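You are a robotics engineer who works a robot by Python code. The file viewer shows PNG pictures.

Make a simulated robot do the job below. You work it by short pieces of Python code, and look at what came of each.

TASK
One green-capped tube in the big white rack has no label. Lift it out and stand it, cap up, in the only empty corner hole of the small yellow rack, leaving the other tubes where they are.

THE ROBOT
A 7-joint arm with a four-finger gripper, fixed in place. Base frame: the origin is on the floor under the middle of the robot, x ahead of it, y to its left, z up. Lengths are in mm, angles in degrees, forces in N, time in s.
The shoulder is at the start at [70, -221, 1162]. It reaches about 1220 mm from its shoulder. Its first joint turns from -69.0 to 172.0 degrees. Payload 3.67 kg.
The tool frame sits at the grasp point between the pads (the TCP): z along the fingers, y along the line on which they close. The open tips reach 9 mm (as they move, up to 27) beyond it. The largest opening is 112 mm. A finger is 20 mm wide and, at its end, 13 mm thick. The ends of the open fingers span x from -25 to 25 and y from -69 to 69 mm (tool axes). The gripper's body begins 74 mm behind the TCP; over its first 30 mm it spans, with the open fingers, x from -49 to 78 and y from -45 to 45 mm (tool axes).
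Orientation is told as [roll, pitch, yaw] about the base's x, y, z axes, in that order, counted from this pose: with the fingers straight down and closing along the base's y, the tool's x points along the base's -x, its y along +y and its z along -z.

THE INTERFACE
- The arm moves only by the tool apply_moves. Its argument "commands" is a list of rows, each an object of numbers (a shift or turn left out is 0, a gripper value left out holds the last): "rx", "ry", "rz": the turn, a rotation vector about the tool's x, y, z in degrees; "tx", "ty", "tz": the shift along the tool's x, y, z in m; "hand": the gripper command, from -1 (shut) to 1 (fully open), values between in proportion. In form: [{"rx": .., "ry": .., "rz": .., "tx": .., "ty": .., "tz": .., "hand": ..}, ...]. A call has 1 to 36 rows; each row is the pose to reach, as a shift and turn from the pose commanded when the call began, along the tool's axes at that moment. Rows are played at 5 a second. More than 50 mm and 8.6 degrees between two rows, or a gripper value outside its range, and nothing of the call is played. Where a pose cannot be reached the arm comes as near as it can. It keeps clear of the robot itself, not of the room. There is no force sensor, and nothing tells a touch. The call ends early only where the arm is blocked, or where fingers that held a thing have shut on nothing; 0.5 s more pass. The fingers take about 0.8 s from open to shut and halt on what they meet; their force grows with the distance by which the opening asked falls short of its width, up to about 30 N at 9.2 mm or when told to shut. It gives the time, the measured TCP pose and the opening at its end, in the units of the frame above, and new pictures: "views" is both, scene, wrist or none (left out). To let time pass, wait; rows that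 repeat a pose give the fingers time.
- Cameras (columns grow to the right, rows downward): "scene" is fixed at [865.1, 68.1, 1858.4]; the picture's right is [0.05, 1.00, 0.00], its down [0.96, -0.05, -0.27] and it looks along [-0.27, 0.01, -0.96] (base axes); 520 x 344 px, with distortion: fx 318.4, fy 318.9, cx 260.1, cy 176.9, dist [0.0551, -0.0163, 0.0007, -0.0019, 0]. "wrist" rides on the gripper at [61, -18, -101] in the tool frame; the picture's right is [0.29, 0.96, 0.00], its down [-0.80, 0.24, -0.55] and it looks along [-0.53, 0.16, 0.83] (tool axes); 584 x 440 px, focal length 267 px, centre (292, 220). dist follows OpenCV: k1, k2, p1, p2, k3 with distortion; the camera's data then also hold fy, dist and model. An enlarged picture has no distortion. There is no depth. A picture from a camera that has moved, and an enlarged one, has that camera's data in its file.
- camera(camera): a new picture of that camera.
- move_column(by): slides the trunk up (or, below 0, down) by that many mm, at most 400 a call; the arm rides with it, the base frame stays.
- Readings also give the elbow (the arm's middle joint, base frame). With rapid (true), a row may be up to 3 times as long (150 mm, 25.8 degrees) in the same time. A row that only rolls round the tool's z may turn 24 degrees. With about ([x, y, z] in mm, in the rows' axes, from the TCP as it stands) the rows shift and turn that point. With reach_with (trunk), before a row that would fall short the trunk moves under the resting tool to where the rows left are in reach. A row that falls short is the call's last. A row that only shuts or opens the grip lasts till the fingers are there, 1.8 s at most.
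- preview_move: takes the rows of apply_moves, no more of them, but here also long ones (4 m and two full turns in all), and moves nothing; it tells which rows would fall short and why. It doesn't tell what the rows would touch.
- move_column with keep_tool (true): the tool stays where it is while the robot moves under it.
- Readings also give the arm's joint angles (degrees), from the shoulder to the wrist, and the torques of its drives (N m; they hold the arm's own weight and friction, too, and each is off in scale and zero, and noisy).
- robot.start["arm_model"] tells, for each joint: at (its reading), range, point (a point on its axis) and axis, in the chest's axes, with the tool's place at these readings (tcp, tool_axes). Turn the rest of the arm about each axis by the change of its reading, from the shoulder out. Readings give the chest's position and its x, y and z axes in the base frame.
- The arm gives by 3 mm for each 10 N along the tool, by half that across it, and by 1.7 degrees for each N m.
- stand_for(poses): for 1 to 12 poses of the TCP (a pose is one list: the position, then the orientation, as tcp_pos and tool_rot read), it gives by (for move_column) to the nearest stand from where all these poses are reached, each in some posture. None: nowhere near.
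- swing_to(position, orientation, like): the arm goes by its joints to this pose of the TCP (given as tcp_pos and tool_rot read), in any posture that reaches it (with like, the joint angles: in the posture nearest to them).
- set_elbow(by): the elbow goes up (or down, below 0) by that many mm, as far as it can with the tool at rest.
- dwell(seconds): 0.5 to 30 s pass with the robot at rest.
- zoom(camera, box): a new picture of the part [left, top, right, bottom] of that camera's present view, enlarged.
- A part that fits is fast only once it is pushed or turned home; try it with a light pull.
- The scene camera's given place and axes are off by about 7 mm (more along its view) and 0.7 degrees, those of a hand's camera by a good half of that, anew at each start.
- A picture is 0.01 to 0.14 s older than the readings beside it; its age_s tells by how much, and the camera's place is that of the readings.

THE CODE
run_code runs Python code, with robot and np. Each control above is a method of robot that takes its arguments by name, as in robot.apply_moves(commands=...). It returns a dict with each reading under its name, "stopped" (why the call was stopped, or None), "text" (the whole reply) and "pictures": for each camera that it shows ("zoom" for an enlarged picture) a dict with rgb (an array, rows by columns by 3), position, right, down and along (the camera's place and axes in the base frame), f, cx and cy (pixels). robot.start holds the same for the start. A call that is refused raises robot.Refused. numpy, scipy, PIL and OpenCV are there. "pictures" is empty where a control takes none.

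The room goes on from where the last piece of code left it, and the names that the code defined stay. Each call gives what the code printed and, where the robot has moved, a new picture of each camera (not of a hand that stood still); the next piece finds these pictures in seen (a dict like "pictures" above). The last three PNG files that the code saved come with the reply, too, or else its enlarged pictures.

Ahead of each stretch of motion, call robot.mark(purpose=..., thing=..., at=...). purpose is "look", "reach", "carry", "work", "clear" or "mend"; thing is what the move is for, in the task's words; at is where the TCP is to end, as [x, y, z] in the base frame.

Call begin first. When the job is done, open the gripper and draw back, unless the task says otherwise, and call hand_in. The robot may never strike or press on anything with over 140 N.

Request:
begin()

```text
The code runs in /workdir/runs/start0.
time: 0.0
tcp_pos: [331.1, 290.9, 1184.2]
tool_rot: [0.0, 0.0, 0.0]
width: 111.8
joint angles: [130.0, -2.5, 92.3, 111.5, 128.0, 76.5, -69.8]
joint torques: [28.58, 13.47, 12.49, -7.9, -0.23, -0.21, 0.21]
elbow: [464.9, -162.5, 1493.8]
trunk travel left (down, up): [-610.0, 230.0]
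chest position: [0.1, 0.7, 1161.0]
chest axes: [[1.0, 0.0, -0.0001], [0.0, 1.0, 0.0001], [0.0001, -0.0001, 1.0]]
at 0 s; pictures: scene, wrist
```

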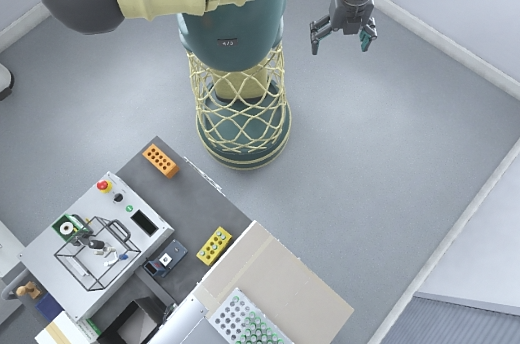

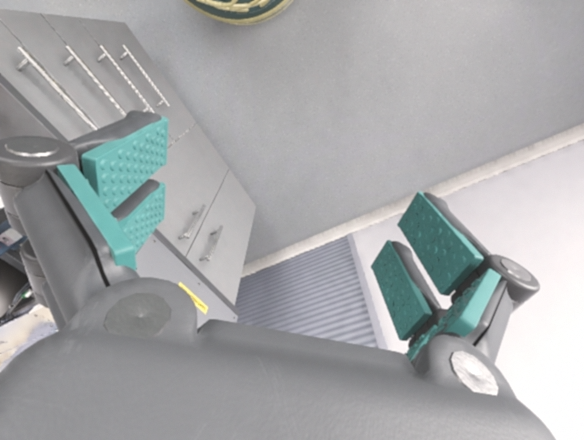

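```python
from PIL import Image
print(robot.start.keys())
print(robot.start['text'])
print(robot.start['arm_model'])
def sv(p,n): Image.fromarray(p['rgb']).save(n)
r=robot.zoom(camera='scene',box=[195,270,305,344]); zw=r['pictures']['zoom']; sv(zw,'zw.png'); print(r['text']); print({k:v for k,v in zw.items() if k!='rgb'}, zw['rgb'].shape)
r=robot.zoom(camera='scene',box=[175,215,255,275]); zy=r['pictures']['zoom']; sv(zy,'zy.png')
r=robot.zoom(camera='scene',box=[0,110,360,344]); za=r['pictures']['zoom']; sv(za,'za.png')
```

```text
dict_keys(['stopped', 'text', 'time', 'tcp_pos', 'tool_rot', 'width', 'joint angles', 'joint torques', 'elbow', 'trunk travel left (down, up)', 'chest position', 'chest axes', 'pictures', 'arm_model'])
time: 0.0
tcp_pos: [331.1, 290.9, 1184.2]
tool_rot: [0.0, 0.0, 0.0]
width: 111.8
joint angles: [130.0, -2.5, 92.3, 111.5, 128.0, 76.5, -69.8]
joint torques: [28.58, 13.47, 12.49, -7.9, -0.23, -0.21, 0.21]
elbow: [464.9, -162.5, 1493.8]
trunk travel left (down, up): [-610.0, 230.0]
chest position: [0.1, 0.7, 1161.0]
chest axes: [[1.0, 0.0, -0.0001], [0.0, 1.0, 0.0001], [0.0001, -0.0001, 1.0]]
{'at': [129.97, -2.5, 92.26, 111.51, 127.95, 76.5, -69.85], 'range': [[-66.0, 170.0], [-23.0, 147.0], [-147.0, 147.0], [2.0, 144.0], [-164.0, 164.0], [-115.0, 115.0], [-172.0, 172.0]], 'point': [[69.8, -136.1, 0.1], [69.8, -221.4, 0.1], [189.3, -214.6, 100.2], [465.8, -162.2, 334.0], [439.5, -7.1, 320.0], [330.1, 290.8, 243.8], [330.1, 290.8, 188.8]], 'axis': [[0.0, -1.0, 0.0001], [0.6425, -0.0001, -0.7663], [0.7656, 0.0437, 0.6419], [-0.6407, -0.0393, 0.7668], [-0.3354, 0.9127, -0.2334], [-0.9387, -0.3449, 0.0001], [-0.0001, 0.0, -1.0]], 'slides': [False, False, False, False, False, False, False], 'tcp': [330.0, 290.8, 22.3], 'tool_axes': [[-1.0, -0.0004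, 0.0001], [-0.0004, 1.0, 0.0], [-0.0001, 0.0, -1.0]]}
4.76 times; it has an f, cx and cy of its own
{'position': array([ 865.1,   68.1, 1858.4]), 'right': array([0.0538, 0.9986, 0.    ]), 'down': array([ 0.9602, -0.0518, -0.2745]), 'along': array([-0.2742,  0.0148, -0.9616]), 'f': 1515.5, 'cx': 307.0, 'cy': -437.5, 'age_s': 0.121} (347, 520, 3)
at 0 s; pictures: zw.png, zy.png, za.png
```

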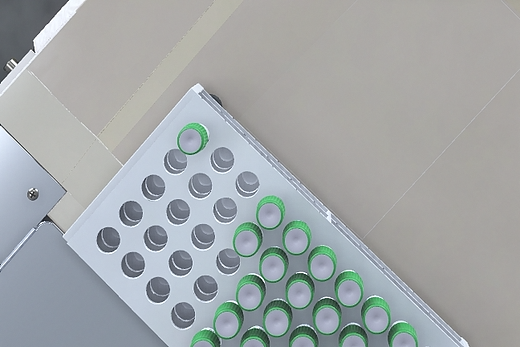

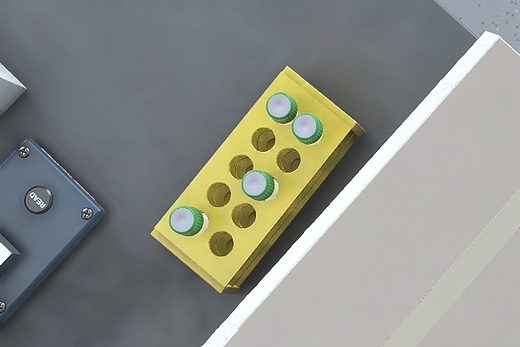

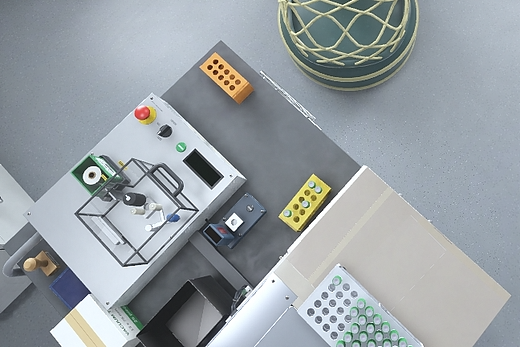

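```python
import cv2
def up(p,n,box=None,s=2):
    im=p['rgb'] if isinstance(p,dict) else p
    if box: im=im[box[1]:box[3],box[0]:box[2]]
    Image.fromarray(cv2.resize(im,None,fx=s,fy=s,interpolation=cv2.INTER_CUBIC)).save(n)
r=robot.zoom(camera='scene',box=[205,284,295,344]); zw=r['pictures']['zoom']; up(zw,'zw.png')
up(zy,'zy.png')
r=robot.zoom(camera='scene',box=[120,190,360,344]); za=r['pictures']['zoom']; up(za,'za.png')
print({k:v for k,v in robot.start['pictures']['wrist'].items() if k!='rgb'})
print({k:v for k,v in robot.start['pictures']['scene'].items() if k!='rgb'})
```

```text
{'position': array([ 269.5,  271.4, 1283.6]), 'right': array([-0.2878,  0.9577,  0.0023]), 'down': array([0.7982, 0.2385, 0.5532]), 'along': array([ 0.5292,  0.1611, -0.8331]), 'f': 267.0, 'cx': 292.0, 'cy': 220.0, 'age_s': 0.024}
{'position': array([ 865.1,   68.1, 1858.4]), 'right': array([0.0538, 0.9986, 0.    ]), 'down': array([ 0.9602, -0.0518, -0.2745]), 'along': array([-0.2742,  0.0148, -0.9616]), 'f': 318.4, 'cx': 260.1, 'cy': 176.9, 'fy': 318.9, 'dist': array([ 0.0551, -0.0163,  0.0007, -0.0019,  0.    ]), 'model': 'radial', 'age_s': 0.121}
at 0 s; pictures: zw.png, zy.png, za.png
```

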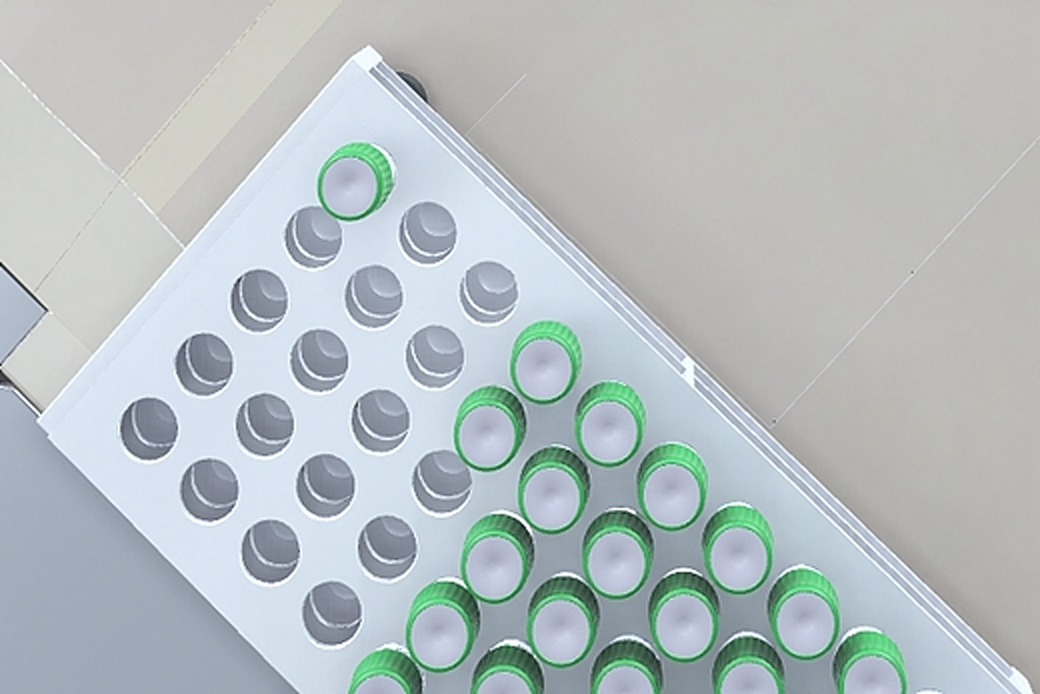

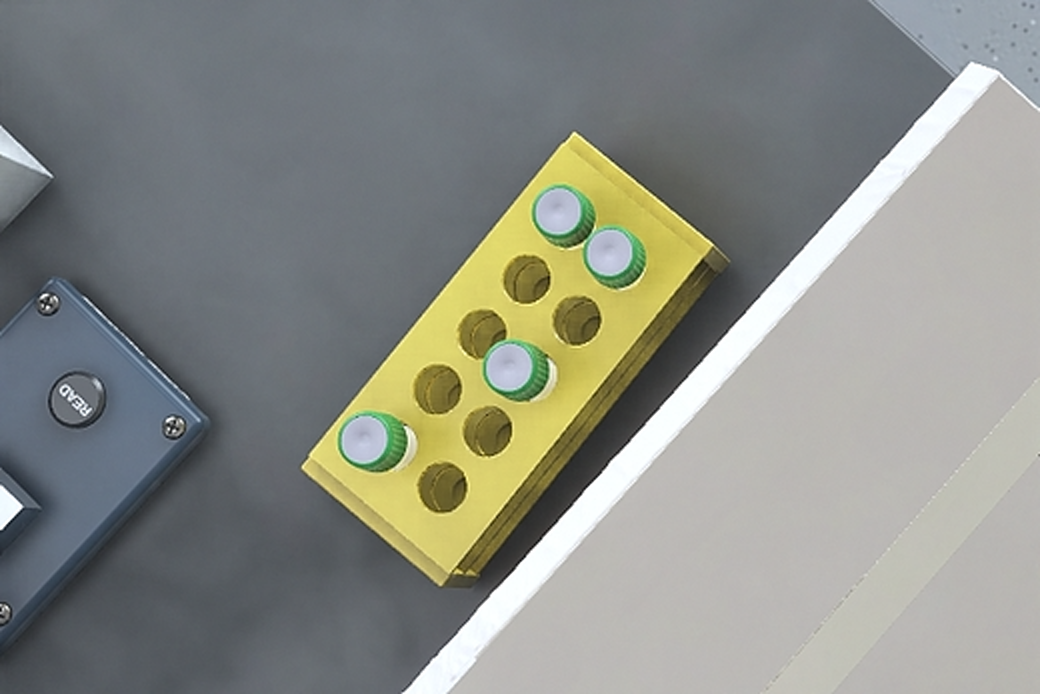

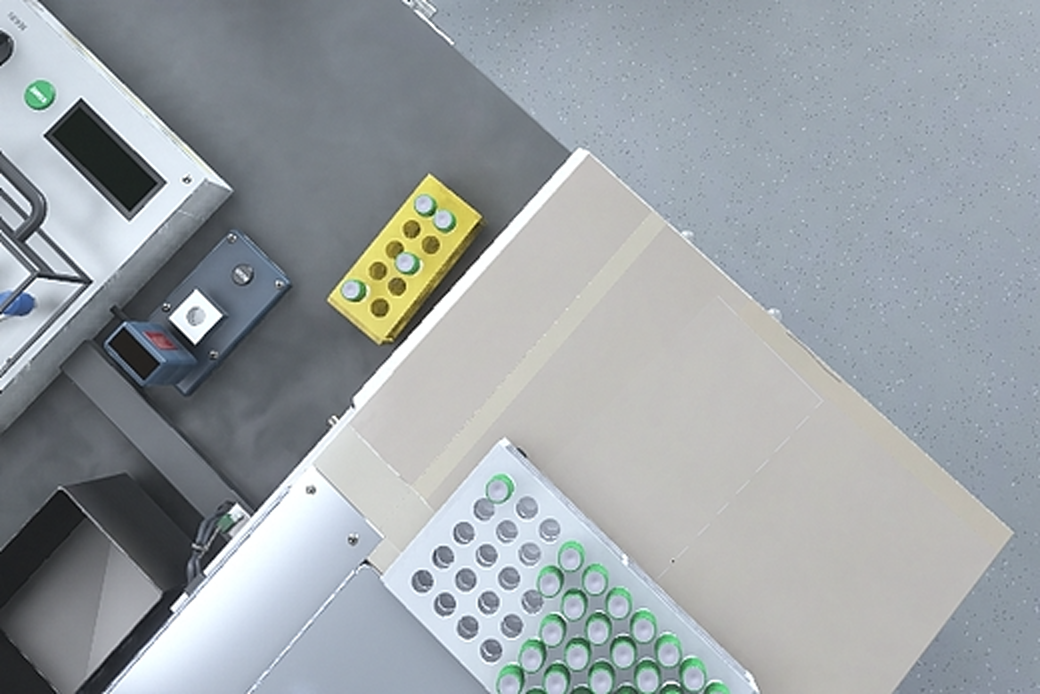

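```python
w0=robot.camera(camera='wrist')['pictures']['wrist']; up(w0,'w0.png')
r=robot.zoom(camera='wrist',box=[0,0,292,340]); zw0=r['pictures']['zoom']; up(zw0,'zw0.png')
s0=robot.camera(camera='scene')['pictures']['scene']; up(s0,'s0.png',s=3)
print({k:v for k,v in zw0.items() if k!='rgb'},zw0['rgb'].shape)
for z in (zw,zy,za): print({k:v for k,v in z.items() if k in('f','cx','cy')},z['rgb'].shape)
```

```text
{'position': array([ 269.5,  271.4, 1283.6]), 'right': array([-0.2878,  0.9577,  0.0023]), 'down': array([0.7982, 0.2385, 0.5532]), 'along': array([ 0.5292,  0.1611, -0.8331]), 'f': 345.6, 'cx': 377.9, 'cy': 284.7, 'age_s': 0.024} (440, 584, 3)
{'f': 1854.5, 'cx': 317.6, 'cy': -614.3} (347, 520, 3)
{'f': 1852.8, 'cx': 520.6, 'cy': -220.2} (347, 520, 3)
{'f': 696.0, 'cx': 302.4, 'cy': -20.5} (347, 520, 3)
at 0 s; pictures: w0.png, zw0.png, s0.png
```

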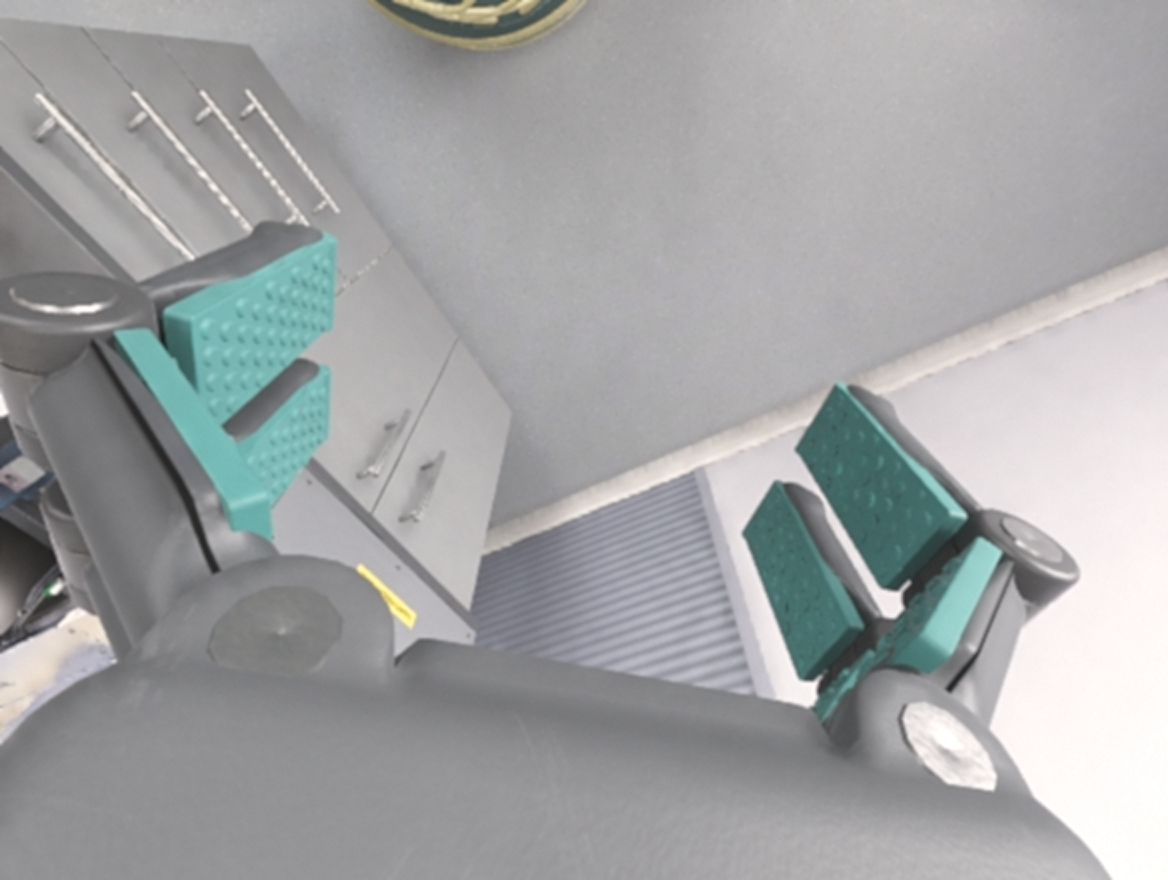

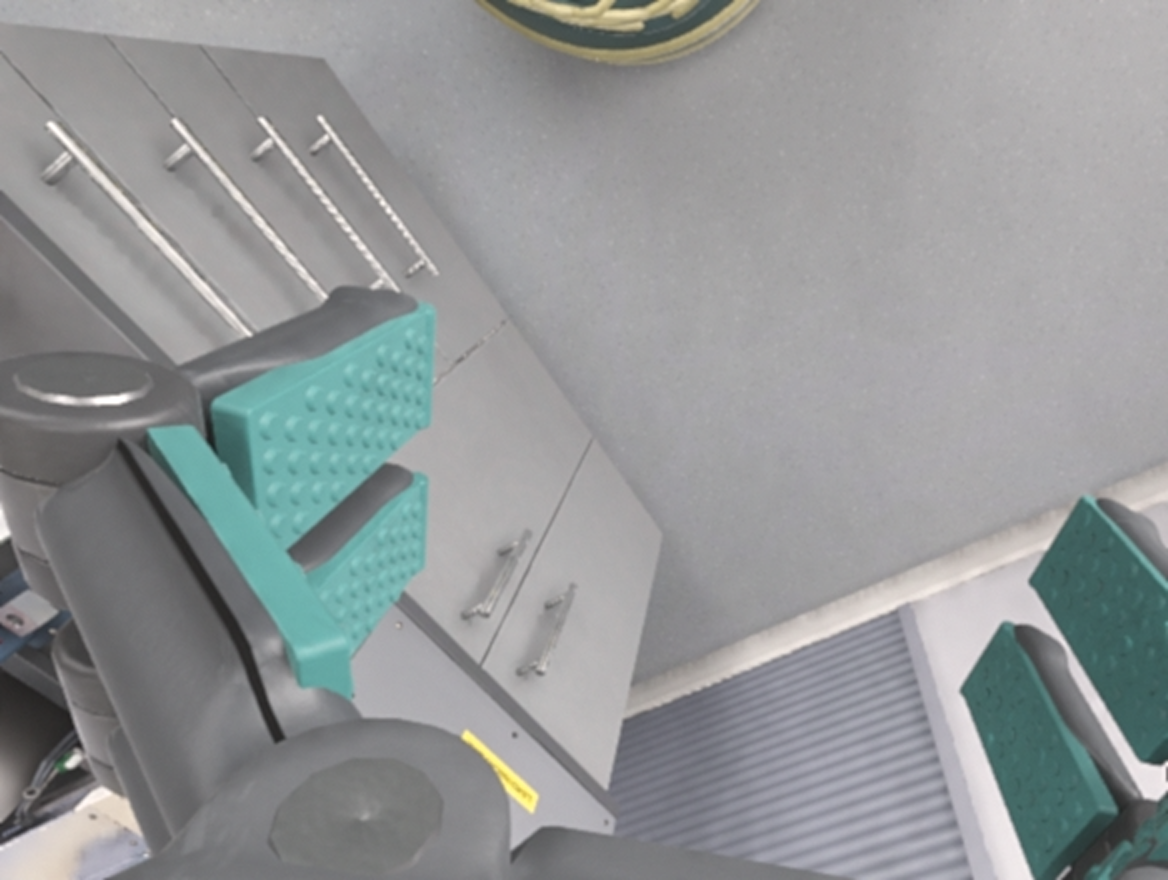

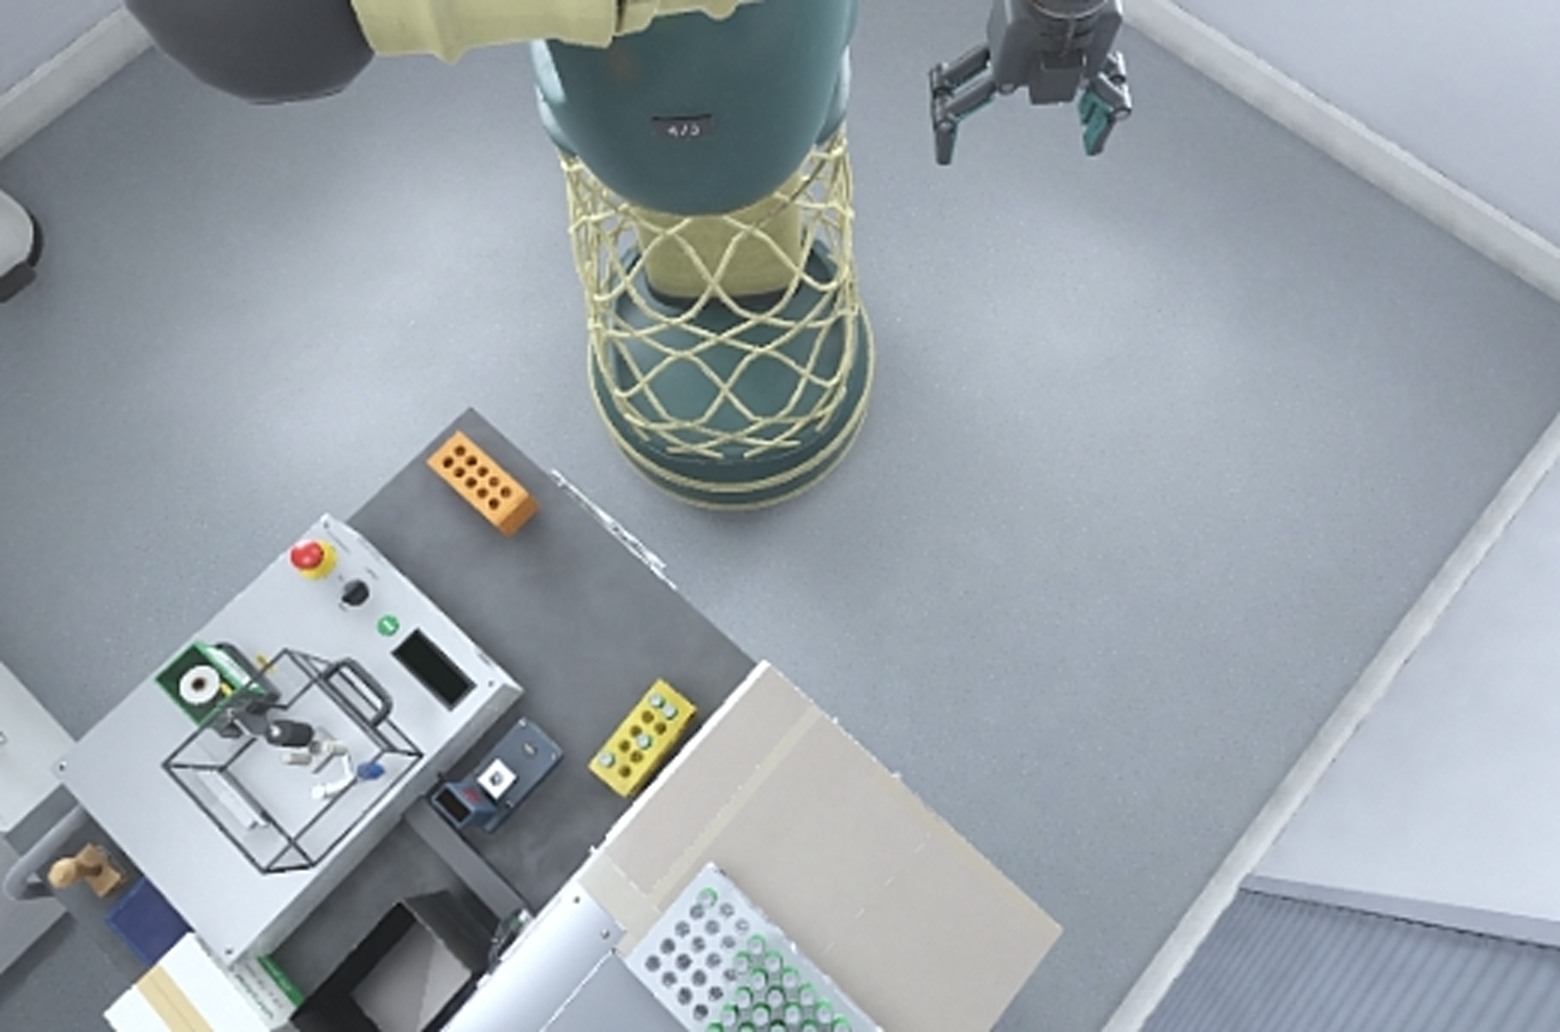

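```python
from scipy.spatial.transform import Rotation as Rot
np.set_printoptions(precision=2,suppress=True)
def ray(p,u,v):
    if 'dist' in p and p.get('dist') is not None:
        K=np.array([[p['f'],0,p['cx']],[0,p['fy'],p['cy']],[0,0,1]])
        x,y=cv2.undistortPoints(np.array([[[u,v]]],float),K,np.array(p['dist']))[0,0]
    else: x,y=(u-p['cx'])/p['f'],(v-p['cy'])/p['f']
    d=np.array(p['along'])+x*np.array(p['right'])+y*np.array(p['down'])
    return np.array(p['position'],float),d/np.linalg.norm(d)
def atz(p,u,v,z):
    o,d=ray(p,u,v); return o+d*(z-o[2])/d[2]
def proj(p,X):
    d=np.array(X,float)-p['position']; z=d@p['along']
    return np.array([p['cx']+p['f']*(d@p['right'])/z,p['cy']+p['f']*(d@p['down'])/z]).T
def tri(rs):
    A=np.zeros((3,3));b=np.zeros(3)
    for o,d in rs:
        M=np.eye(3)-np.outer(d,d);A+=M;b+=M@o
    X=np.linalg.solve(A,b)
    return X,[np.linalg.norm(np.cross(X-o,d)) for o,d in rs]
o,d1=ray(w0,0,160/2);_,d2=ray(w0,470/2,620/2)
n=np.cross(d1,d2)
P=[]
for uv in [(471/3,408/3),(757/3,660/3)]:
    os_,d=ray(s0,*uv); t=(o-os_)@n/(d@n); P.append(os_+t*d); print(P[-1])
e=P[1]-P[0]; print(np.degrees(np.arctan2(e[1],e[0])))
nv=np.cross(e,[0,0,1]);nv/=np.linalg.norm(nv)
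for uv in [(767/3,662/3),(1062/3,932/3)]:
    os_,d=ray(s0,*uv); t=(P[0]-os_)@nv/(d@nv); print('beige',os_+t*d)
for uv in [(250/2,45/2),(512/2,412/2),(470/2,615/2),(475/2,642/2)]:
    os_,d=ray(w0,*uv); t=(P[0]-os_)@nv/(d@nv); print('w',os_+t*d)
for z in (800,900,1000,1100):
    a=atz(zw,349/2,187/2,z); b=atz(zw,318/2,187/2,z);c=atz(zw,382/2,187/2,z)
    h1=atz(zw,313/2,237/2,z);h2=atz(zw,149/2,429/2,z)
    print(z,'lone',a,np.linalg.norm(b-c),'pitch',np.linalg.norm(h1-h2)/3)
    a=atz(zy,443/2,487/2,z); b=atz(zy,339/2,440/2,z);c=atz(zy,397/2,440/2,z)
    print(z,'yel',a,np.linalg.norm(b-c))
```

```text
[ 376.35 -285.47  763.95]
[705.69  50.09 767.44]
45.536326812649605
beige [717.14  61.75 827.  ]
beige [1005.63  355.7   772.11]
w [ 377.04 -284.77  157.6 ]
w [947.51 296.48 172.26]
w [950.18 299.2  762.6 ]
w [965.77 315.09 795.13]
800 lone [952.57 -13.31 800.  ] 17.127226991123006 pitch 21.075404603883857
800 yel [821.36 -95.62 800.  ] 16.13418292207929
900 lone [944.3   -5.62 900.  ] 15.509008265582281 pitch 19.08415322407622
900 yel [825.5  -80.15 900.  ] 14.60978922195841
1000 lone [ 936.04    2.07 1000.  ] 13.890789540041574 pitch 17.092901844268585
1000 yel [ 829.63  -64.68 1000.  ] 13.085395521837558
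1100 lone [ 927.77    9.76 1100.  ] 12.272570814500845 pitch 15.101650464460983
1100 yel [ 833.76  -49.21 1100.  ] 11.561001821716678
at 0 s; pictures: none, as the robot has not moved
```

```python
from scipy.spatial.transform import Slerp
R0=np.diag([-1.,1,-1])
def Rm(e): return Rot.from_euler('xyz',e,degrees=True).as_matrix()@R0
def eul(R): return Rot.from_matrix(R@R0.T).as_euler('xyz',degrees=True)
cmd={'p':np.array(robot.start['tcp_pos'],float),'R':Rm(robot.start['tool_rot']),'h':1.0}
def hand(w): return float(np.clip(w/112*2-1,-1,1))
def rows_of(poses):
    out=[]
    for p,R,h in poses:
        t=cmd['R'].T@(np.array(p)-cmd['p'])/1000
        rv=Rot.from_matrix(cmd['R'].T@R).as_rotvec(degrees=True)
        d=dict(tx=t[0],ty=t[1],tz=t[2],rx=rv[0],ry=rv[1],rz=rv[2])
        if h is not None: d['hand']=h
        out.append({k:float(v) for k,v in d.items()})
    return out
def line(p1,R1,h1=None,step=40,astep=6,p0=None,Rs=None,h0=None,nmin=2):
    p0=cmd['p'] if p0 is None else np.array(p0,float); Rs=cmd['R'] if Rs is None else Rs; h0=cmd['h'] if h0 is None else h0
    p1=np.array(p1,float)
    ang=np.degrees(Rot.from_matrix(Rs.T@R1).magnitude())
    n=max(nmin,int(np.ceil(1.5*max(np.linalg.norm(p1-p0)/step,ang/astep))))
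    sl=Slerp([0,1],Rot.from_matrix([Rs,R1])); out=[]
    for i in range(1,n+1):
        s=i/n; s=3*s*s-2*s**3
        out.append((p0+(p1-p0)*s,sl(min(s,1)).as_matrix(),None if h1 is None else h0+(h1-h0)*s))
    return out
def play(poses,views='none'):
    r=robot.apply_moves(commands=rows_of(poses),views=views)
    cmd['p']=np.array(poses[-1][0],float);cmd['R']=poses[-1][1]
    hs=[h for _,_,h in poses if h is not None]
    if hs: cmd['h']=hs[-1]
    print(r['text']); print('cmd',cmd['p'],eul(cmd['R']))
    return r
Rc=Rm([0,0,0]).T@np.array([w0['right'],w0['down'],w0['along']]).T
pc=np.array([61,-18,-101.])
def wcam(p,R):
    A=R@Rc
    return dict(position=np.array(p)+R@pc,right=A[:,0],down=A[:,1],along=A[:,2],f=267,cx=292,cy=220)
pL=[815,75,1010];eL=[0,-15,-32]
c=wcam(pL,Rm(eL));print(c)
for X in ([944,-6,900],[944,-6,830],[1080,130,860],[1000,-60,880],[821,-95,820]): print(proj(c,X))
print(robot.stand_for(poses=[pL+eL,[962,-6,915,0,0,0],[962,-6,1010,0,0,0],[833,-80,860,0,0,50]])['text'])
ps=line(pL,Rm(eL),step=45);print(len(ps))
print(robot.preview_move(commands=rows_of(ps))['text'])
print(robot.preview_move(commands=rows_of([(pL,Rm(eL),None),([962,-6,960],Rm([0,0,0]),None),([962,-6,915],Rm([0,0,0]),None),([962,-6,1010],Rm([0,0,0]),None),([833,-80,960],Rm([0,0,50]),None),([833,-80,860],Rm([0,0,50]),None)]))['text'])
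```

```text
{'position': array([ 733.32,  104.81, 1091.77]), 'right': array([ 0.27,  0.96, -0.07]), 'down': array([ 0.66, -0.13,  0.74]), 'along': array([ 0.7 , -0.25, -0.67]), 'f': 267, 'cx': 292, 'cy': 220}
[260.89 229.82]
[268.9  188.96]
[383.98 256.38]
[241.02 249.1 ]
[156.65 112.76]
by: 0.0
19
every row is in reach
would fall short: row 5, 6 (row 5: joint 7 at its end (1 is at the shoulder); short by 5.0 mm and 2.0 degrees; another posture of the arm reaches the last pose; with reach_with the robot looks for a place from which the rows are in reach)
at 0 s; pictures: scene, wrist
```

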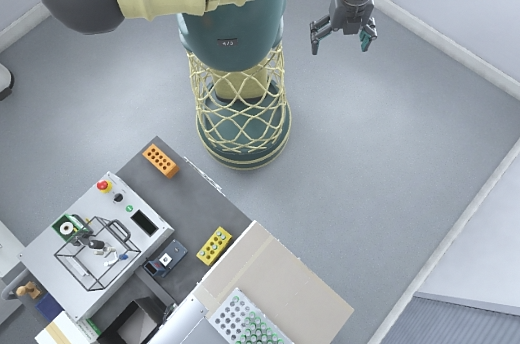

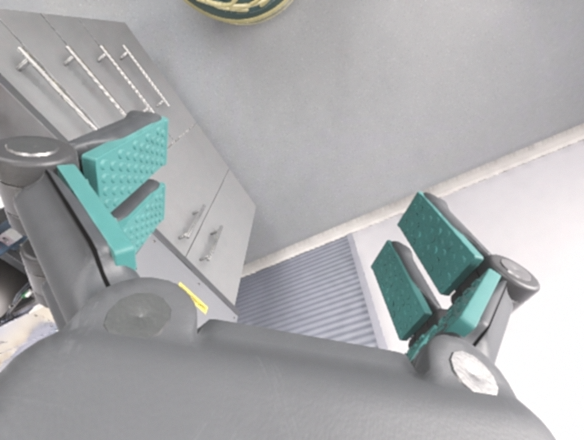

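```python
pL=[825,70,990];eL=[0,-15,-30]
robot.mark(purpose='reach',thing='unlabelled green-capped tube in the big white rack',at=pL)
r=play(line(pL,Rm(eL),step=45),views='both')
w1=r['pictures']['wrist'];up(w1,'w1.png')
z1=robot.zoom(camera='wrist',box=[200,150,420,315])['pictures']['zoom'];up(z1,'z1.png')
```

```text
time: 4.5
tcp_pos: [824.0, 68.8, 989.5]
tool_rot: [0.0, -14.9, -29.8]
width: 111.8
joint angles: [114.3, 11.8, 60.6, 87.3, 100.9, 70.9, -80.6]
joint torques: [49.0, 3.61, 13.62, -4.86, -0.7, -0.09, 0.18]
elbow: [547.2, -296.7, 1359.1]
joints allow a turn about the tool's z of: [280.0, -90.0]
trunk travel left (down, up): [-610.0, 230.0]
chest position: [0.1, 0.6, 1160.8]
chest axes: [[1.0, 0.0, -0.0002], [0.0, 1.0, 0.0001], [0.0002, -0.0001, 1.0]]
cmd [825.  70. 990.] [  0. -15. -30.]
at 4 s; pictures: scene, wrist, w1.png, z1.png
```

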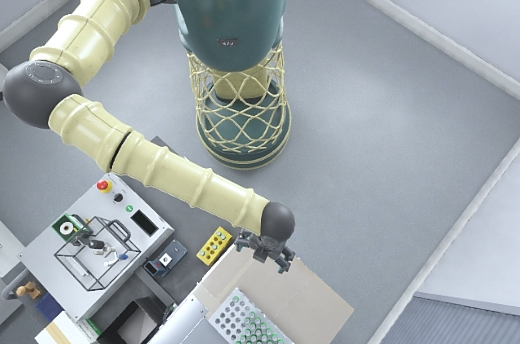

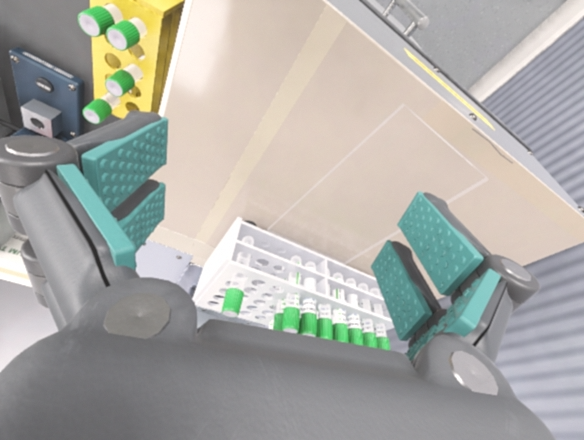

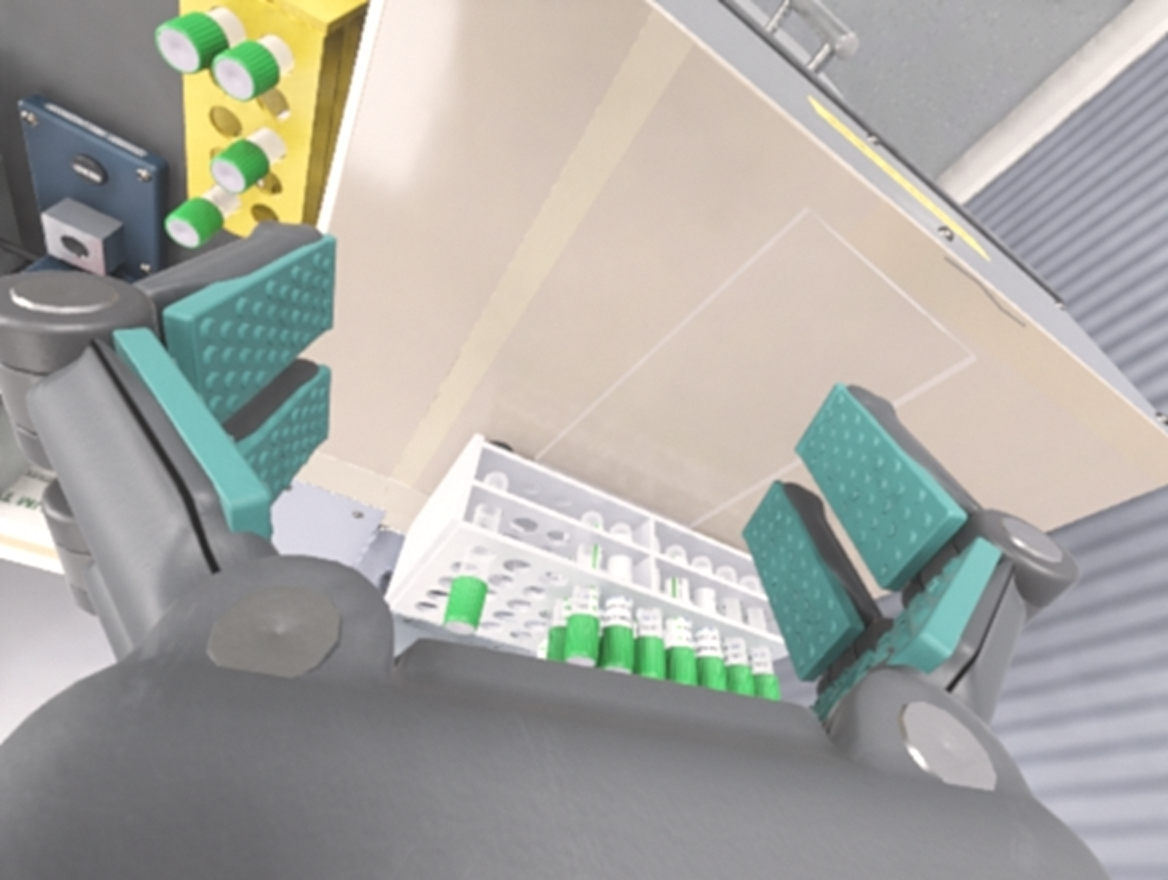

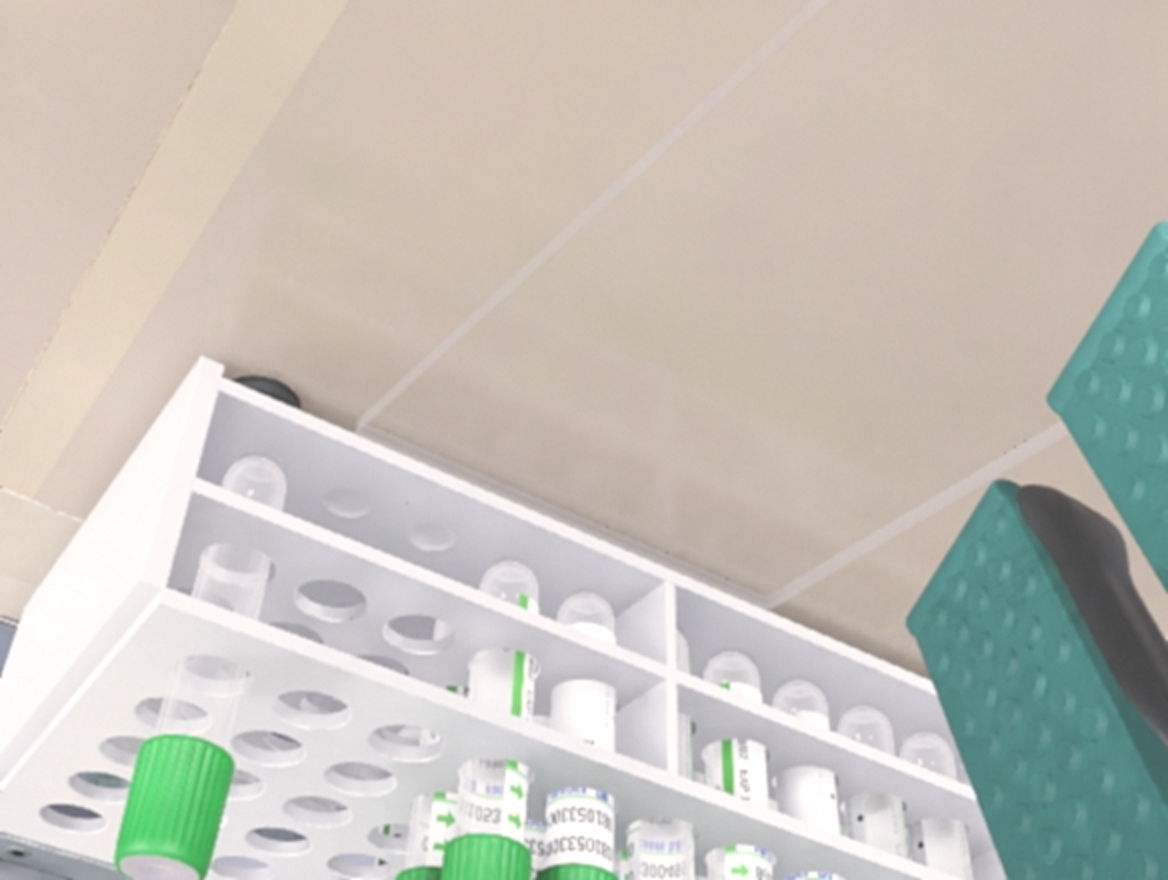

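```python
z1t=robot.zoom(camera='wrist',box=[180,215,320,325])['pictures']['zoom'];up(z1t,'z1t.png')
z1y=robot.zoom(camera='wrist',box=[50,0,210,130])['pictures']['zoom'];up(z1y,'z1y.png')
zs1=robot.zoom(camera='scene',box=[200,278,287,336])['pictures']['zoom'];up(zs1,'zs1.png',s=3)
```

```text
at 4 s; pictures: z1t.png, z1y.png, zs1.png
```

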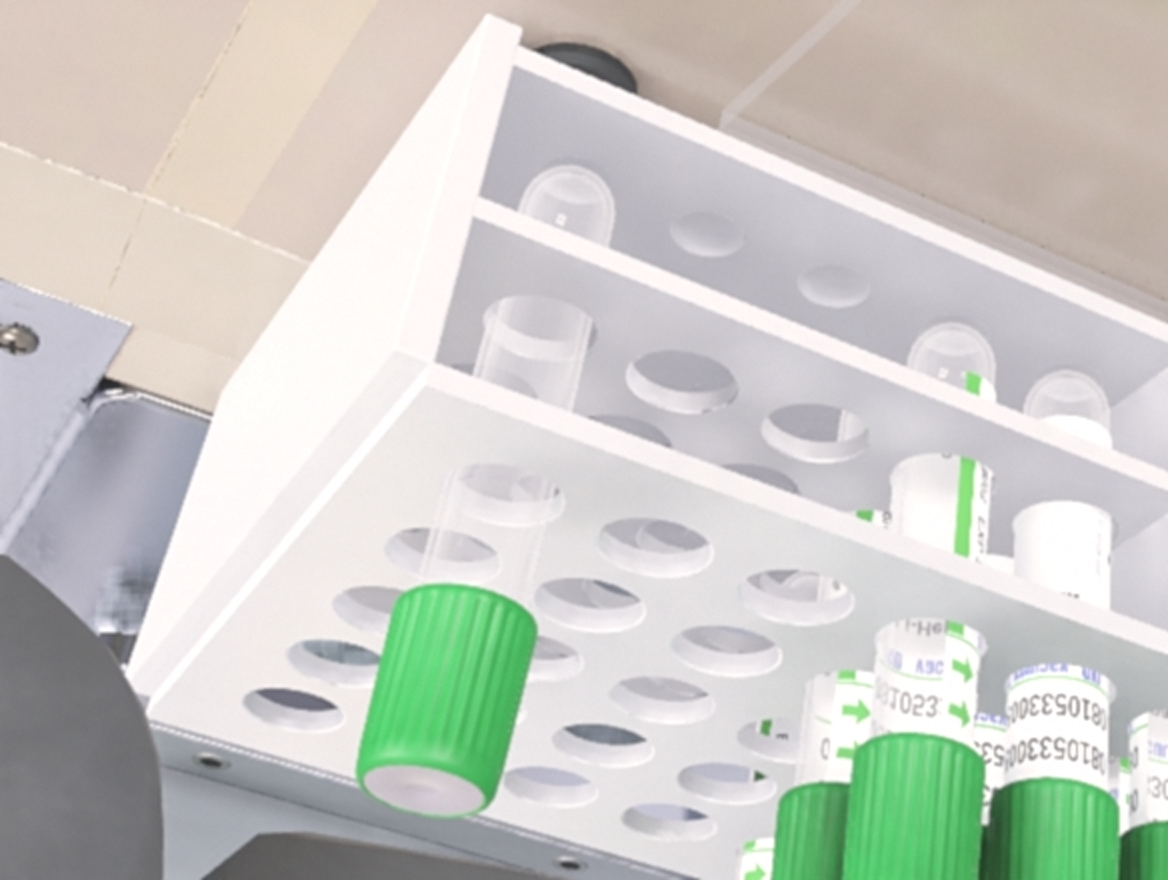

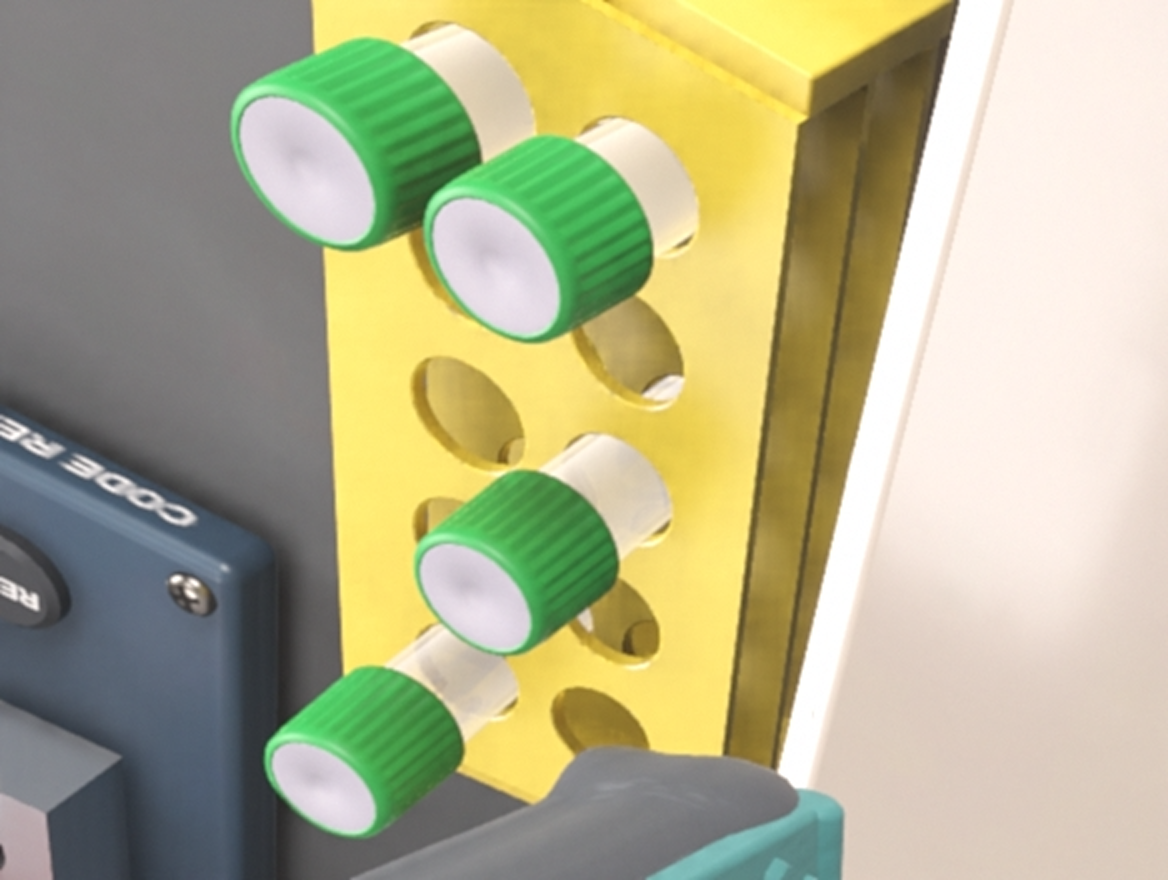

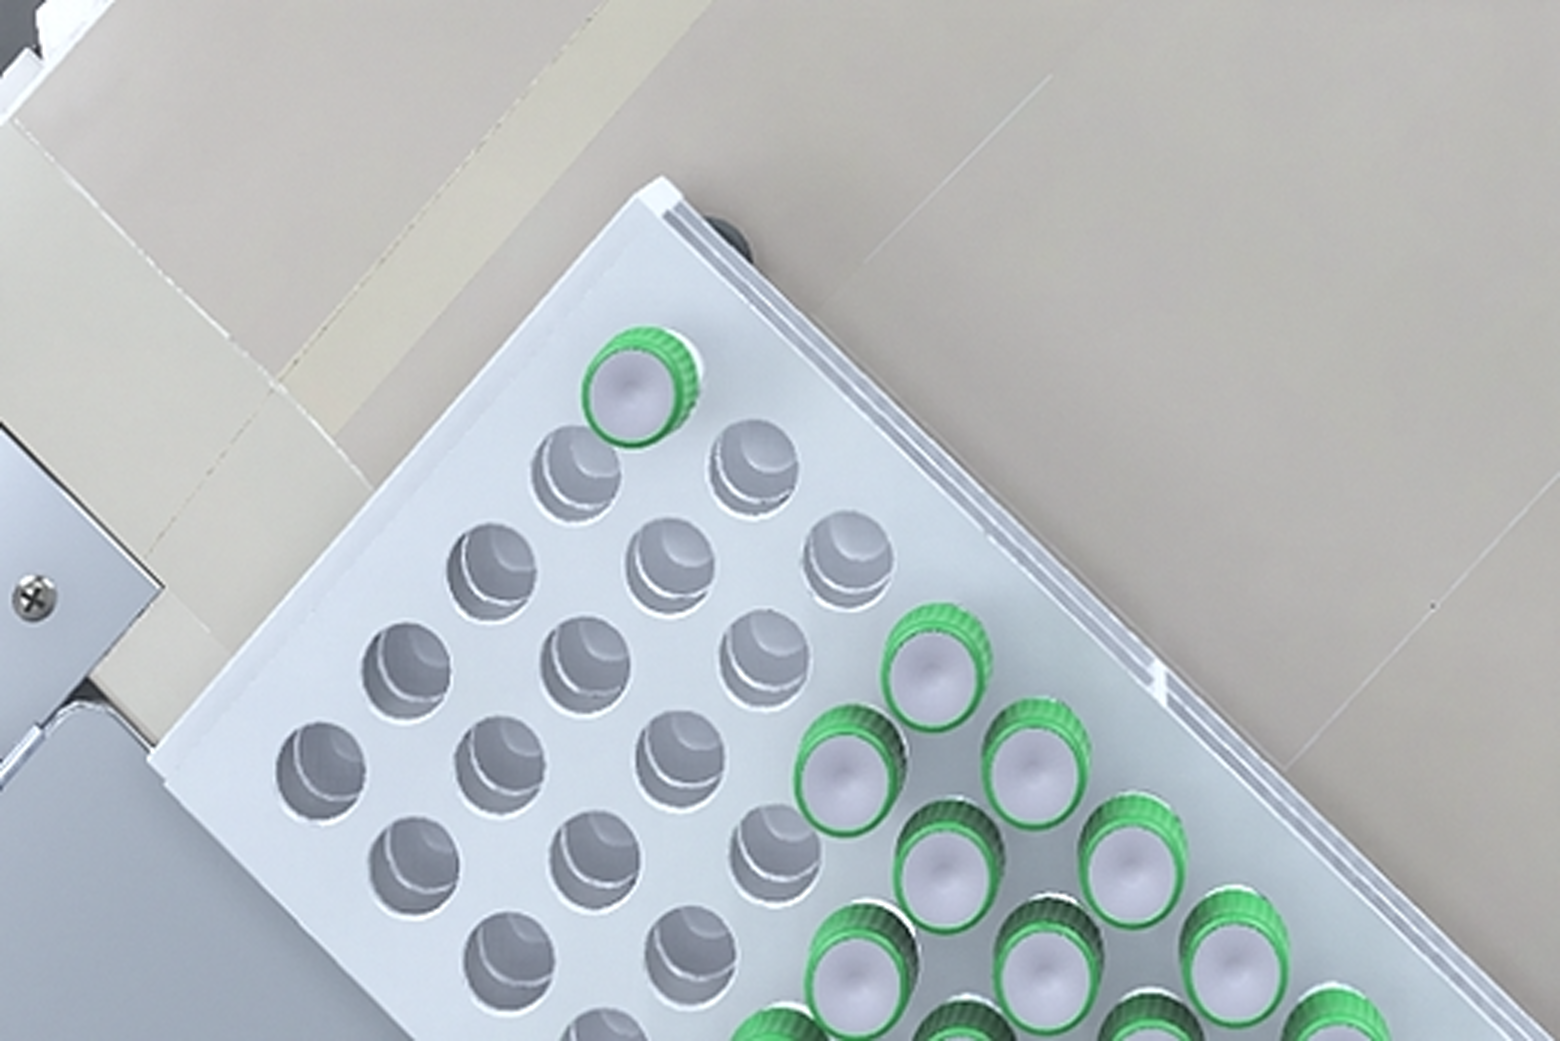

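```python
obs={}
def ob(n,p,u,v,s=2): obs.setdefault(n,[]).append((p,u/s,v/s))
for n,a,b in [('cap',(633,396),(424,789)),('h10',(754,468),(656,547)),('h20',(848,560),(797,596)),('h01',(576,474),(442,555)),('h11',(670,567),(590,604)),('h21',(764,659),(726,650)),('h22',(680,760),(662,700)),('h23',(594,861),(603,745)),('h24',(509,962),(550,786)),('h04',(321,773),(293,709)),('h33',(690,956),(727,783)),('corner',(640,196),(396,350)),('screw',(34,598),(16,339)),('platec',(163,588),(132,324))]:
    ob(n,zs1,*a,s=3);ob(n,z1t,*b)
for n,a,b in [('yA',(559,212),(305,170)),('yB',(611,254),(495,266)),('yC',(512,368),(474,596)),('yD',(366,440),(322,787)),('y11',(577,320),(630,352)),('y20',(482,334),(468,413)),('y31',(487,431),(612,620)),('y41',(443,487),(601,730))]:
    ob(n,zy,*a);ob(n,z1y,*b)
X={}
for n in obs:
    X[n],e=tri([ray(*o) for o in obs[n]]);print(n,X[n],np.array(e))
print(w1['position'])
```

```text
cap [934.93  -3.51 985.12] [5.33 5.33]
h10 [949.    11.06 951.06] [5.45 5.45]
h20 [962.71  24.09 950.59] [5.56 5.56]
h01 [947.89 -14.96 951.36] [5.5 5.5]
h11 [961.79  -1.73 950.93] [5.45 5.45]
h21 [975.35  11.31 950.66] [5.56 5.56]
h22 [988.16  -1.38 950.71] [5.57 5.57]
h23 [1000.91  -14.19  950.64] [5.5 5.5]
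h24 [1013.56  -26.76  950.56] [5.44 5.44]
h04 [986.34 -53.06 951.  ] [5.46 5.46]
h33 [1014.56   -0.91  950.38] [5.52 5.52]
corner [909.59  -4.27 949.52] [5.49 5.49]
screw [ 965.24 -102.42  902.05] [5.15 5.15]
platec [964.93 -83.   901.39] [5.45 5.45]
yA [752.74 -53.93 872.55] [2.95 2.95]
yB [763.91 -40.93 872.48] [3.53 3.53]
yC [791.26 -68.31 868.96] [4.03 4.03]
yD [ 807.5  -106.94  866.33] [3.95 3.95]
y11 [777.91 -54.38 838.94] [3.42 3.42]
y20 [779.81 -80.37 836.45] [3.62 3.62]
y31 [805.43 -80.04 834.76] [3.78 3.78]
y41 [818.97 -92.58 833.24] [4.29 4.29]
[ 741.5   95.2 1069.4]
at 4 s; pictures: none, as the robot has not moved
```

```python
def linetri(p1,a,b,p2,pts):
    o,d1=ray(p1,*a);_,d2=ray(p1,*b);n=np.cross(d1,d2);out=[]
    for uv in pts:
        os_,d=ray(p2,*uv);out.append(os_+d*((o-os_)@n/(d@n)))
    return np.array(out)
Eo=linetri(z1y,(958/2,0),(780/2,765/2),zy,[(970/2,64/2),(402/2,692/2)])
Ei=linetri(z1y,(1008/2,0),(812/2,785/2),zy,[(1000/2,78/2),(442/2,692/2)])
print(Eo,Ei)
u=Eo[1]-Eo[0];u[2]=0;u/=np.linalg.norm(u);nw=np.array([-u[1],u[0],0]);print(u,nw,np.degrees(np.arctan2(u[1],u[0])))
for z in (870,890,910):
    print(z,(atz(zy,402/2,692/2,z)-X['y41'])@nw,(atz(zy,402/2,692/2,z)-atz(zy,443/2,487/2,835))@nw)
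for n in ('yA','yB','yC','yD','y31','y11','y20'): print(n,(X[n]-X['y41'])@u,(X[n]-X['y41'])@nw)
# tube in the wrist picture: heights along the vertical at the corner hole
h00=X['h10']+X['h01']-X['h11'];print('h00',h00)
for nm,uv in [('top',(424,789)),('capbot',(466,612)),('hole',(509,494)),('mid',(540,328)),('ball',(567,213))]:
    print(nm,tri([ray(z1t,uv[0]/2,uv[1]/2),(h00,np.array([0,0,1.]))]))
print(tri([ray(z1t,722/2,118/2),ray(zs1,822/3,302/3)]), tri([ray(z1t,148/2,193/2),ray(zs1,276/3,387/3)]))
zg=robot.zoom(camera='scene',box=[222,220,309,278])['pictures']['zoom'];up(zg,'zg.png',s=3)
zfl=robot.zoom(camera='wrist',box=[40,100,240,260])['pictures']['zoom'];up(zfl,'zfl.png')
zfr=robot.zoom(camera='wrist',box=[330,180,550,350])['pictures']['zoom'];up(zfr,'zfr.png')
```

```text
[[732.05  57.57 938.8 ]
 [873.91 -85.43 932.1 ]] [[741.52  64.98 978.61]
 [874.09 -70.57 966.27]]
[ 0.7  -0.71  0.  ] [0.71 0.7  0.  ] -45.22824482206769
870 37.213330081550794 32.81238366772026
890 39.41285125569388 35.011904841863355
910 41.612372429837 37.21142601600647
yA -74.08639889085903 -19.79983589948352
yB -75.45017256202303 -2.707657334191469
yC -36.74537029664426 -2.577170839751582
yD 2.1077285017491807 -18.258179723639653
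y31 -18.445464836207247 -0.7834813396286686
y11 -56.04672531327847 -2.246025364489942
y20 -36.25369904926498 -19.200683962749892
h00 [935.1   -2.17 951.49]
top (array([933.53,  -5.07, 985.49]), [np.float64(3.295453041609392), np.float64(3.2954530416093637)])
capbot (array([933.56,  -5.02, 966.17]), [np.float64(3.2434508528710158), np.float64(3.243450852871142)])
hole (array([933.98,  -4.29, 951.58]), [np.float64(2.402800231056675), np.float64(2.40280023105665)])
mid (array([933.8 ,  -4.61, 929.59]), [np.float64(2.7701223018096974), np.float64(2.7701223018097463)])
ball (array([933.82,  -4.57, 912.53]), [np.float64(2.7242495792357695), np.float64(2.7242495792356025)])
(array([929.54,  19.3 , 904.27]), [np.float64(6.10755429152479), np.float64(6.107554291524858)]) (array([936.71, -65.  , 901.36]), [np.float64(5.365162655030633), np.float64(5.365162655030551)])
at 4 s; pictures: zg.png, zfl.png, zfr.png
```

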